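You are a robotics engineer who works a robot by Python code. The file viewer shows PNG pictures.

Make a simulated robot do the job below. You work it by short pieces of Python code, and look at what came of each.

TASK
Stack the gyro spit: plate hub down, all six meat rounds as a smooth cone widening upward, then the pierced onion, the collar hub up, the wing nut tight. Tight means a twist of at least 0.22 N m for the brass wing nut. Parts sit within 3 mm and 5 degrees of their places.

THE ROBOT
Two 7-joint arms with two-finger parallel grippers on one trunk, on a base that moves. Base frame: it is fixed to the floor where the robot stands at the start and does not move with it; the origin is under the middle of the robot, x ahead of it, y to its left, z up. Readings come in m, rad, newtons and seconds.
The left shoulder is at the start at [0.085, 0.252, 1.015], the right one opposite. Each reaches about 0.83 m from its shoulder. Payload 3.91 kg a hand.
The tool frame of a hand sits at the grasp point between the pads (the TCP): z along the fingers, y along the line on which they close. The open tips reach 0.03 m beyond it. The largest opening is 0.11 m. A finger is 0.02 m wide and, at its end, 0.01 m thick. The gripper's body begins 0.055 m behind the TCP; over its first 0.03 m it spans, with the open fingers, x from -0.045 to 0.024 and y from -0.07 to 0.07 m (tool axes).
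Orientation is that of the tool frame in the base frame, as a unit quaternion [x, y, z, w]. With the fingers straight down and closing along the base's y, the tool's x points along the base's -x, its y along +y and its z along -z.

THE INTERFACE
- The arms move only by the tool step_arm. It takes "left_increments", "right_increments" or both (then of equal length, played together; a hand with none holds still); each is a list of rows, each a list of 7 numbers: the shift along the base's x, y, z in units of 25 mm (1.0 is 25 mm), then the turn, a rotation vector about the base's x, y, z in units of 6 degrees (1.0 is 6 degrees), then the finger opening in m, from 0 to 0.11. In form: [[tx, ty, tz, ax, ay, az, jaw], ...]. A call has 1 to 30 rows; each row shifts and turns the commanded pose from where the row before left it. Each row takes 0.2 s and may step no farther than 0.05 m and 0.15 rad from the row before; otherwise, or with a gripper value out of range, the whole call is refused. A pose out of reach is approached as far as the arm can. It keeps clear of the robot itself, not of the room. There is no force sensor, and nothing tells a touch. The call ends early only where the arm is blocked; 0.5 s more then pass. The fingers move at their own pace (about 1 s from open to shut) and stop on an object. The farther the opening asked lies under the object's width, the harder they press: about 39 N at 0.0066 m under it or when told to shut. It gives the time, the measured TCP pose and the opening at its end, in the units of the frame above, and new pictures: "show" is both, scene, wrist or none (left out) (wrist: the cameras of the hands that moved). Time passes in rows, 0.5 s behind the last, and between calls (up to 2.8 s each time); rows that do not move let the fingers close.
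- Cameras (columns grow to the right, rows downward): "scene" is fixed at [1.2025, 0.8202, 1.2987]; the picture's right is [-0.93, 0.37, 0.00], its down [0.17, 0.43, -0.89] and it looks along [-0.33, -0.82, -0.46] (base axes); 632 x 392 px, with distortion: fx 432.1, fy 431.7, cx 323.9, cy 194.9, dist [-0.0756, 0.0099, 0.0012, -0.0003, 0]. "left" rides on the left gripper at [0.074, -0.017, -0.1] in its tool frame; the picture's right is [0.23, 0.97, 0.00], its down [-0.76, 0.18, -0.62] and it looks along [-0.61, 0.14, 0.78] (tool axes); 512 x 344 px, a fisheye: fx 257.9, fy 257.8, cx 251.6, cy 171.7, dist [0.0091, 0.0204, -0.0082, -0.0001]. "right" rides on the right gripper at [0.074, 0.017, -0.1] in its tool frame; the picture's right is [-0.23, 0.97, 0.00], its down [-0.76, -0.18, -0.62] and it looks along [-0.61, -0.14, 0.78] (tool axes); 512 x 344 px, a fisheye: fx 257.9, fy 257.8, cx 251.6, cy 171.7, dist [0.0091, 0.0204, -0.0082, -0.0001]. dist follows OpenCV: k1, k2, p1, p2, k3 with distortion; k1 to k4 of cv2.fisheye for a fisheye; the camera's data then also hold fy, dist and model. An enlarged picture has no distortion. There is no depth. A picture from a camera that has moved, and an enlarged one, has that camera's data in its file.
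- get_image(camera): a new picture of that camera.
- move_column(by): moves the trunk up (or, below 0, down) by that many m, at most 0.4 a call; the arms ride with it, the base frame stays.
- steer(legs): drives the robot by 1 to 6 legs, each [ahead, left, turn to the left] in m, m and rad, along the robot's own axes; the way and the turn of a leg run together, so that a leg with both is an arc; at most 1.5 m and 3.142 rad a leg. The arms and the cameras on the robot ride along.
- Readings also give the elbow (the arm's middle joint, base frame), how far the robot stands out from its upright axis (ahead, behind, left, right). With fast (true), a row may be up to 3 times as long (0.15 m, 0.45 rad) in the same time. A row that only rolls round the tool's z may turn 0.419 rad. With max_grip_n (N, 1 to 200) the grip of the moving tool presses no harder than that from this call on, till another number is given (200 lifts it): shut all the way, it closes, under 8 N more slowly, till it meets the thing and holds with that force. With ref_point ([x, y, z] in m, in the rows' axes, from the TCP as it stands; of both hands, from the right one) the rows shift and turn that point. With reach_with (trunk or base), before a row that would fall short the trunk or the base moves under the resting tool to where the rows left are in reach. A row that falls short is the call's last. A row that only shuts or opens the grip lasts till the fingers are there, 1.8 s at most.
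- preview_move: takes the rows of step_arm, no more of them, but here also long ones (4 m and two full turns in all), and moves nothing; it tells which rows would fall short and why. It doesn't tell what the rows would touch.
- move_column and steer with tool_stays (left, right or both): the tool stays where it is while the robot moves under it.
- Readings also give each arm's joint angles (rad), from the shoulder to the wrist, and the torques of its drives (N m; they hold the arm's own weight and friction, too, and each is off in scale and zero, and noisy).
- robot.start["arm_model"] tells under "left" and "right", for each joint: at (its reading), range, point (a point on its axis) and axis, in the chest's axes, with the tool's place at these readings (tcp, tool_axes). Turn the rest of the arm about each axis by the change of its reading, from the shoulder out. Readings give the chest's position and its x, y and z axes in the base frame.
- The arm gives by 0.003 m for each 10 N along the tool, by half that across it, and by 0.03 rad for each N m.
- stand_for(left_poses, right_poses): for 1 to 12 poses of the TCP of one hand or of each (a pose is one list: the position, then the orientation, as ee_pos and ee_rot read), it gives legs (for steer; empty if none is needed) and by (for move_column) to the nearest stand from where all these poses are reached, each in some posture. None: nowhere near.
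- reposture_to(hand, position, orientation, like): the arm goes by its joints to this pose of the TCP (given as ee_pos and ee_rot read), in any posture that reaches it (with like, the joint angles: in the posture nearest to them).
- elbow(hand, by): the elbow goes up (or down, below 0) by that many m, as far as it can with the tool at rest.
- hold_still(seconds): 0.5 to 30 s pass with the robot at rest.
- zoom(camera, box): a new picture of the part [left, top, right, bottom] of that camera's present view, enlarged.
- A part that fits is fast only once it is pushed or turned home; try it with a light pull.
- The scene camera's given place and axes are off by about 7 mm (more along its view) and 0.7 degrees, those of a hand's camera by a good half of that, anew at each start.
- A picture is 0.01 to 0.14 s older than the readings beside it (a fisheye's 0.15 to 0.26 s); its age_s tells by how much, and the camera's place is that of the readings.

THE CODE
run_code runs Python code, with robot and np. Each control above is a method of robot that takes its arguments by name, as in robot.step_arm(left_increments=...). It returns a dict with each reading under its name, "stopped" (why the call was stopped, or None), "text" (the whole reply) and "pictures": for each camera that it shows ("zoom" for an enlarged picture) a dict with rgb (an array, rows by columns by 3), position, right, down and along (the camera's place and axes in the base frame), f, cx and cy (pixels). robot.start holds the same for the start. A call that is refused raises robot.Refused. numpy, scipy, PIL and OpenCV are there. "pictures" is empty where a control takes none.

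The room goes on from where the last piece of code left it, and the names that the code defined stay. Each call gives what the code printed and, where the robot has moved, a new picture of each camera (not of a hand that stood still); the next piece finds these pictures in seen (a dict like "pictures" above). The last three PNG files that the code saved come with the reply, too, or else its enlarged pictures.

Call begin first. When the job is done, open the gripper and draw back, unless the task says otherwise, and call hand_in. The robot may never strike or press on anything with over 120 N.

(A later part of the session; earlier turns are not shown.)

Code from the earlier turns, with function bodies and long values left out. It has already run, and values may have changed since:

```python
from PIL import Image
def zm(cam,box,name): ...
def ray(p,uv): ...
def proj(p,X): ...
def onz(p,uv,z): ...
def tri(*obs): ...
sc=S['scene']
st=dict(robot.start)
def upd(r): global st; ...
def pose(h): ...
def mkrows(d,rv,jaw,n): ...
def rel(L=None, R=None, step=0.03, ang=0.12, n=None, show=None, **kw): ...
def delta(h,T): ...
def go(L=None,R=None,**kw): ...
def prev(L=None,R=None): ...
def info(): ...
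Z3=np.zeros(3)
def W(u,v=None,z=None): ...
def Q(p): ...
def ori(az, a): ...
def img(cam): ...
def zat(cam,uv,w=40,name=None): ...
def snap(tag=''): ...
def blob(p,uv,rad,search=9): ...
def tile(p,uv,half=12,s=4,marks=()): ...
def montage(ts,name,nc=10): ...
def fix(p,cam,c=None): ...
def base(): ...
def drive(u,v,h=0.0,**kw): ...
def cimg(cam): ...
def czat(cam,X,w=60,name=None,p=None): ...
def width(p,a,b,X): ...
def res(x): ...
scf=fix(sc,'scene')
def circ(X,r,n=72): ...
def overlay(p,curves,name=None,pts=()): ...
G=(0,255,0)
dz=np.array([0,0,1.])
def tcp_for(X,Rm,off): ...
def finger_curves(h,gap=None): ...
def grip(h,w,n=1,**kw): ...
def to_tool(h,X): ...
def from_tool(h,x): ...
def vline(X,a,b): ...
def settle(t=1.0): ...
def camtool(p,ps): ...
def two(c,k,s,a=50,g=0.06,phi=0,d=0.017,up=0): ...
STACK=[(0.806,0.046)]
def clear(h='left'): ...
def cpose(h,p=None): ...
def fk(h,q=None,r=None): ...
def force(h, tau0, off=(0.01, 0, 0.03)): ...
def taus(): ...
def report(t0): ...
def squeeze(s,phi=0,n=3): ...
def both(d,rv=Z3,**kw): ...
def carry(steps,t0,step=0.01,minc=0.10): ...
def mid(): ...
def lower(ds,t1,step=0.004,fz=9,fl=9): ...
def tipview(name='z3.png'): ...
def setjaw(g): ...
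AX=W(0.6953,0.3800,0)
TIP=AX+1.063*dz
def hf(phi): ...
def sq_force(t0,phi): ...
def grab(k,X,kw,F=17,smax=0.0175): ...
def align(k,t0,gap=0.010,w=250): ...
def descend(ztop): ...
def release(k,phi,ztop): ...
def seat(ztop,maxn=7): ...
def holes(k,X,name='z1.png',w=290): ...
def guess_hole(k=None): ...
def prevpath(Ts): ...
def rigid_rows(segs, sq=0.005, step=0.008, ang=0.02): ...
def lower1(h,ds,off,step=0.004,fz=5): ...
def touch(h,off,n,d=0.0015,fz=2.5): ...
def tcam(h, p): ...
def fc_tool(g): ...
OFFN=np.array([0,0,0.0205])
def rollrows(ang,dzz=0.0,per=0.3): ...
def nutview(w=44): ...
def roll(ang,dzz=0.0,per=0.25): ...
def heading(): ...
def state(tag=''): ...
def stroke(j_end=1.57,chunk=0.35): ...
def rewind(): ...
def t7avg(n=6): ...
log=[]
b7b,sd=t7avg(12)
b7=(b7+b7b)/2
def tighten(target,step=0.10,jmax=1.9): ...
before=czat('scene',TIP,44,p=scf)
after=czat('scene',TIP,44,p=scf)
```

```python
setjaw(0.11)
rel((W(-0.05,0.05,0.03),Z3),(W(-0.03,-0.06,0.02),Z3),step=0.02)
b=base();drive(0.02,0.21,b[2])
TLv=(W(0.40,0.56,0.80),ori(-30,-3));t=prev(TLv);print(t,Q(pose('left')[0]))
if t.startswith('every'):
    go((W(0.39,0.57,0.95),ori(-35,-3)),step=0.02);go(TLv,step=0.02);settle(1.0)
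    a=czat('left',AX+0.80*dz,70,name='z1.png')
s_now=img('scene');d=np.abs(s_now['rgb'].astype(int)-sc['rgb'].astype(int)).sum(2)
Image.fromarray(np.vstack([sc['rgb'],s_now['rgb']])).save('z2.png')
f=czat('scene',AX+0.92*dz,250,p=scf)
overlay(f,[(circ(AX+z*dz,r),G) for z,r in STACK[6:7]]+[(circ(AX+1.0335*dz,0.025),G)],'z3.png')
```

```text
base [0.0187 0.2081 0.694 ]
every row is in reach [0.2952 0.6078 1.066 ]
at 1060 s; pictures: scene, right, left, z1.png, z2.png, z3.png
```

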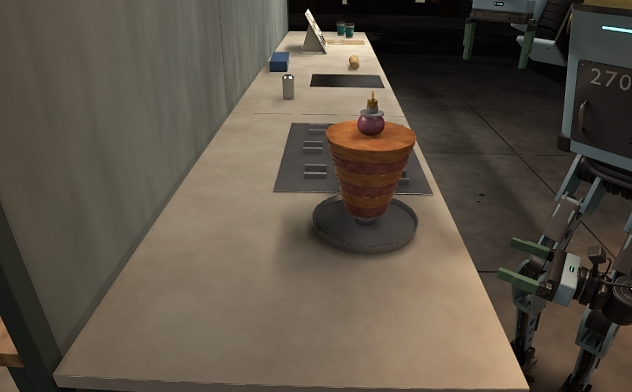

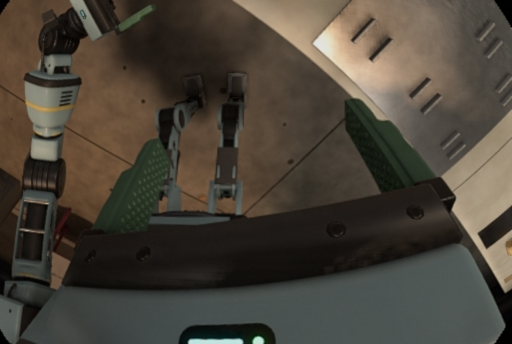

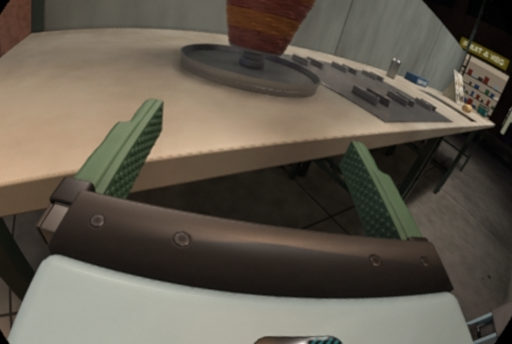

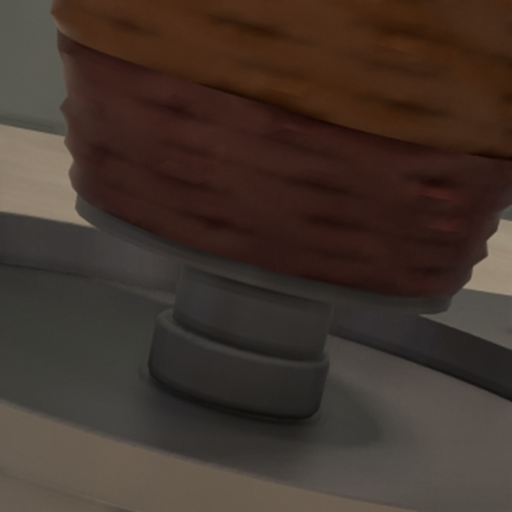

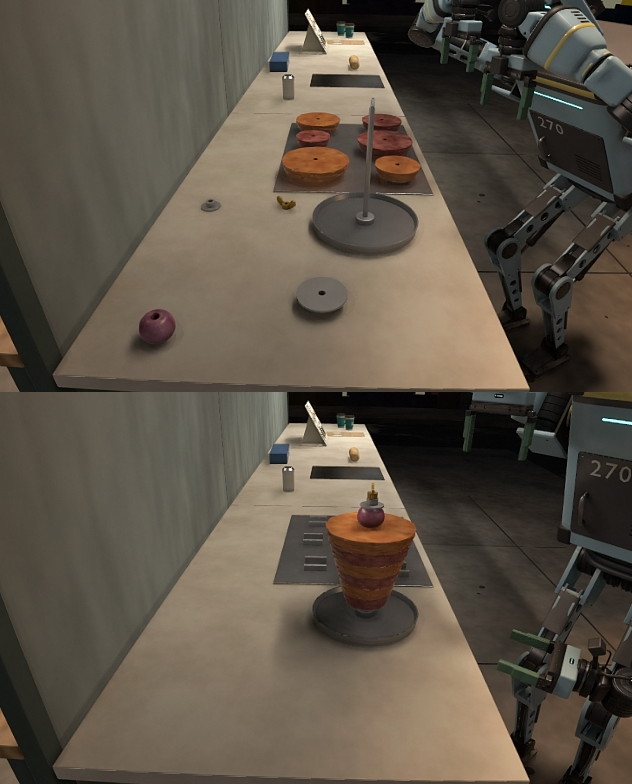

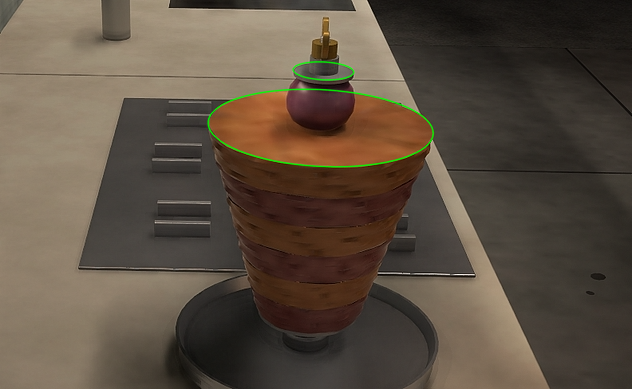

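Request:
hand_in()

```text
Handed in.
```

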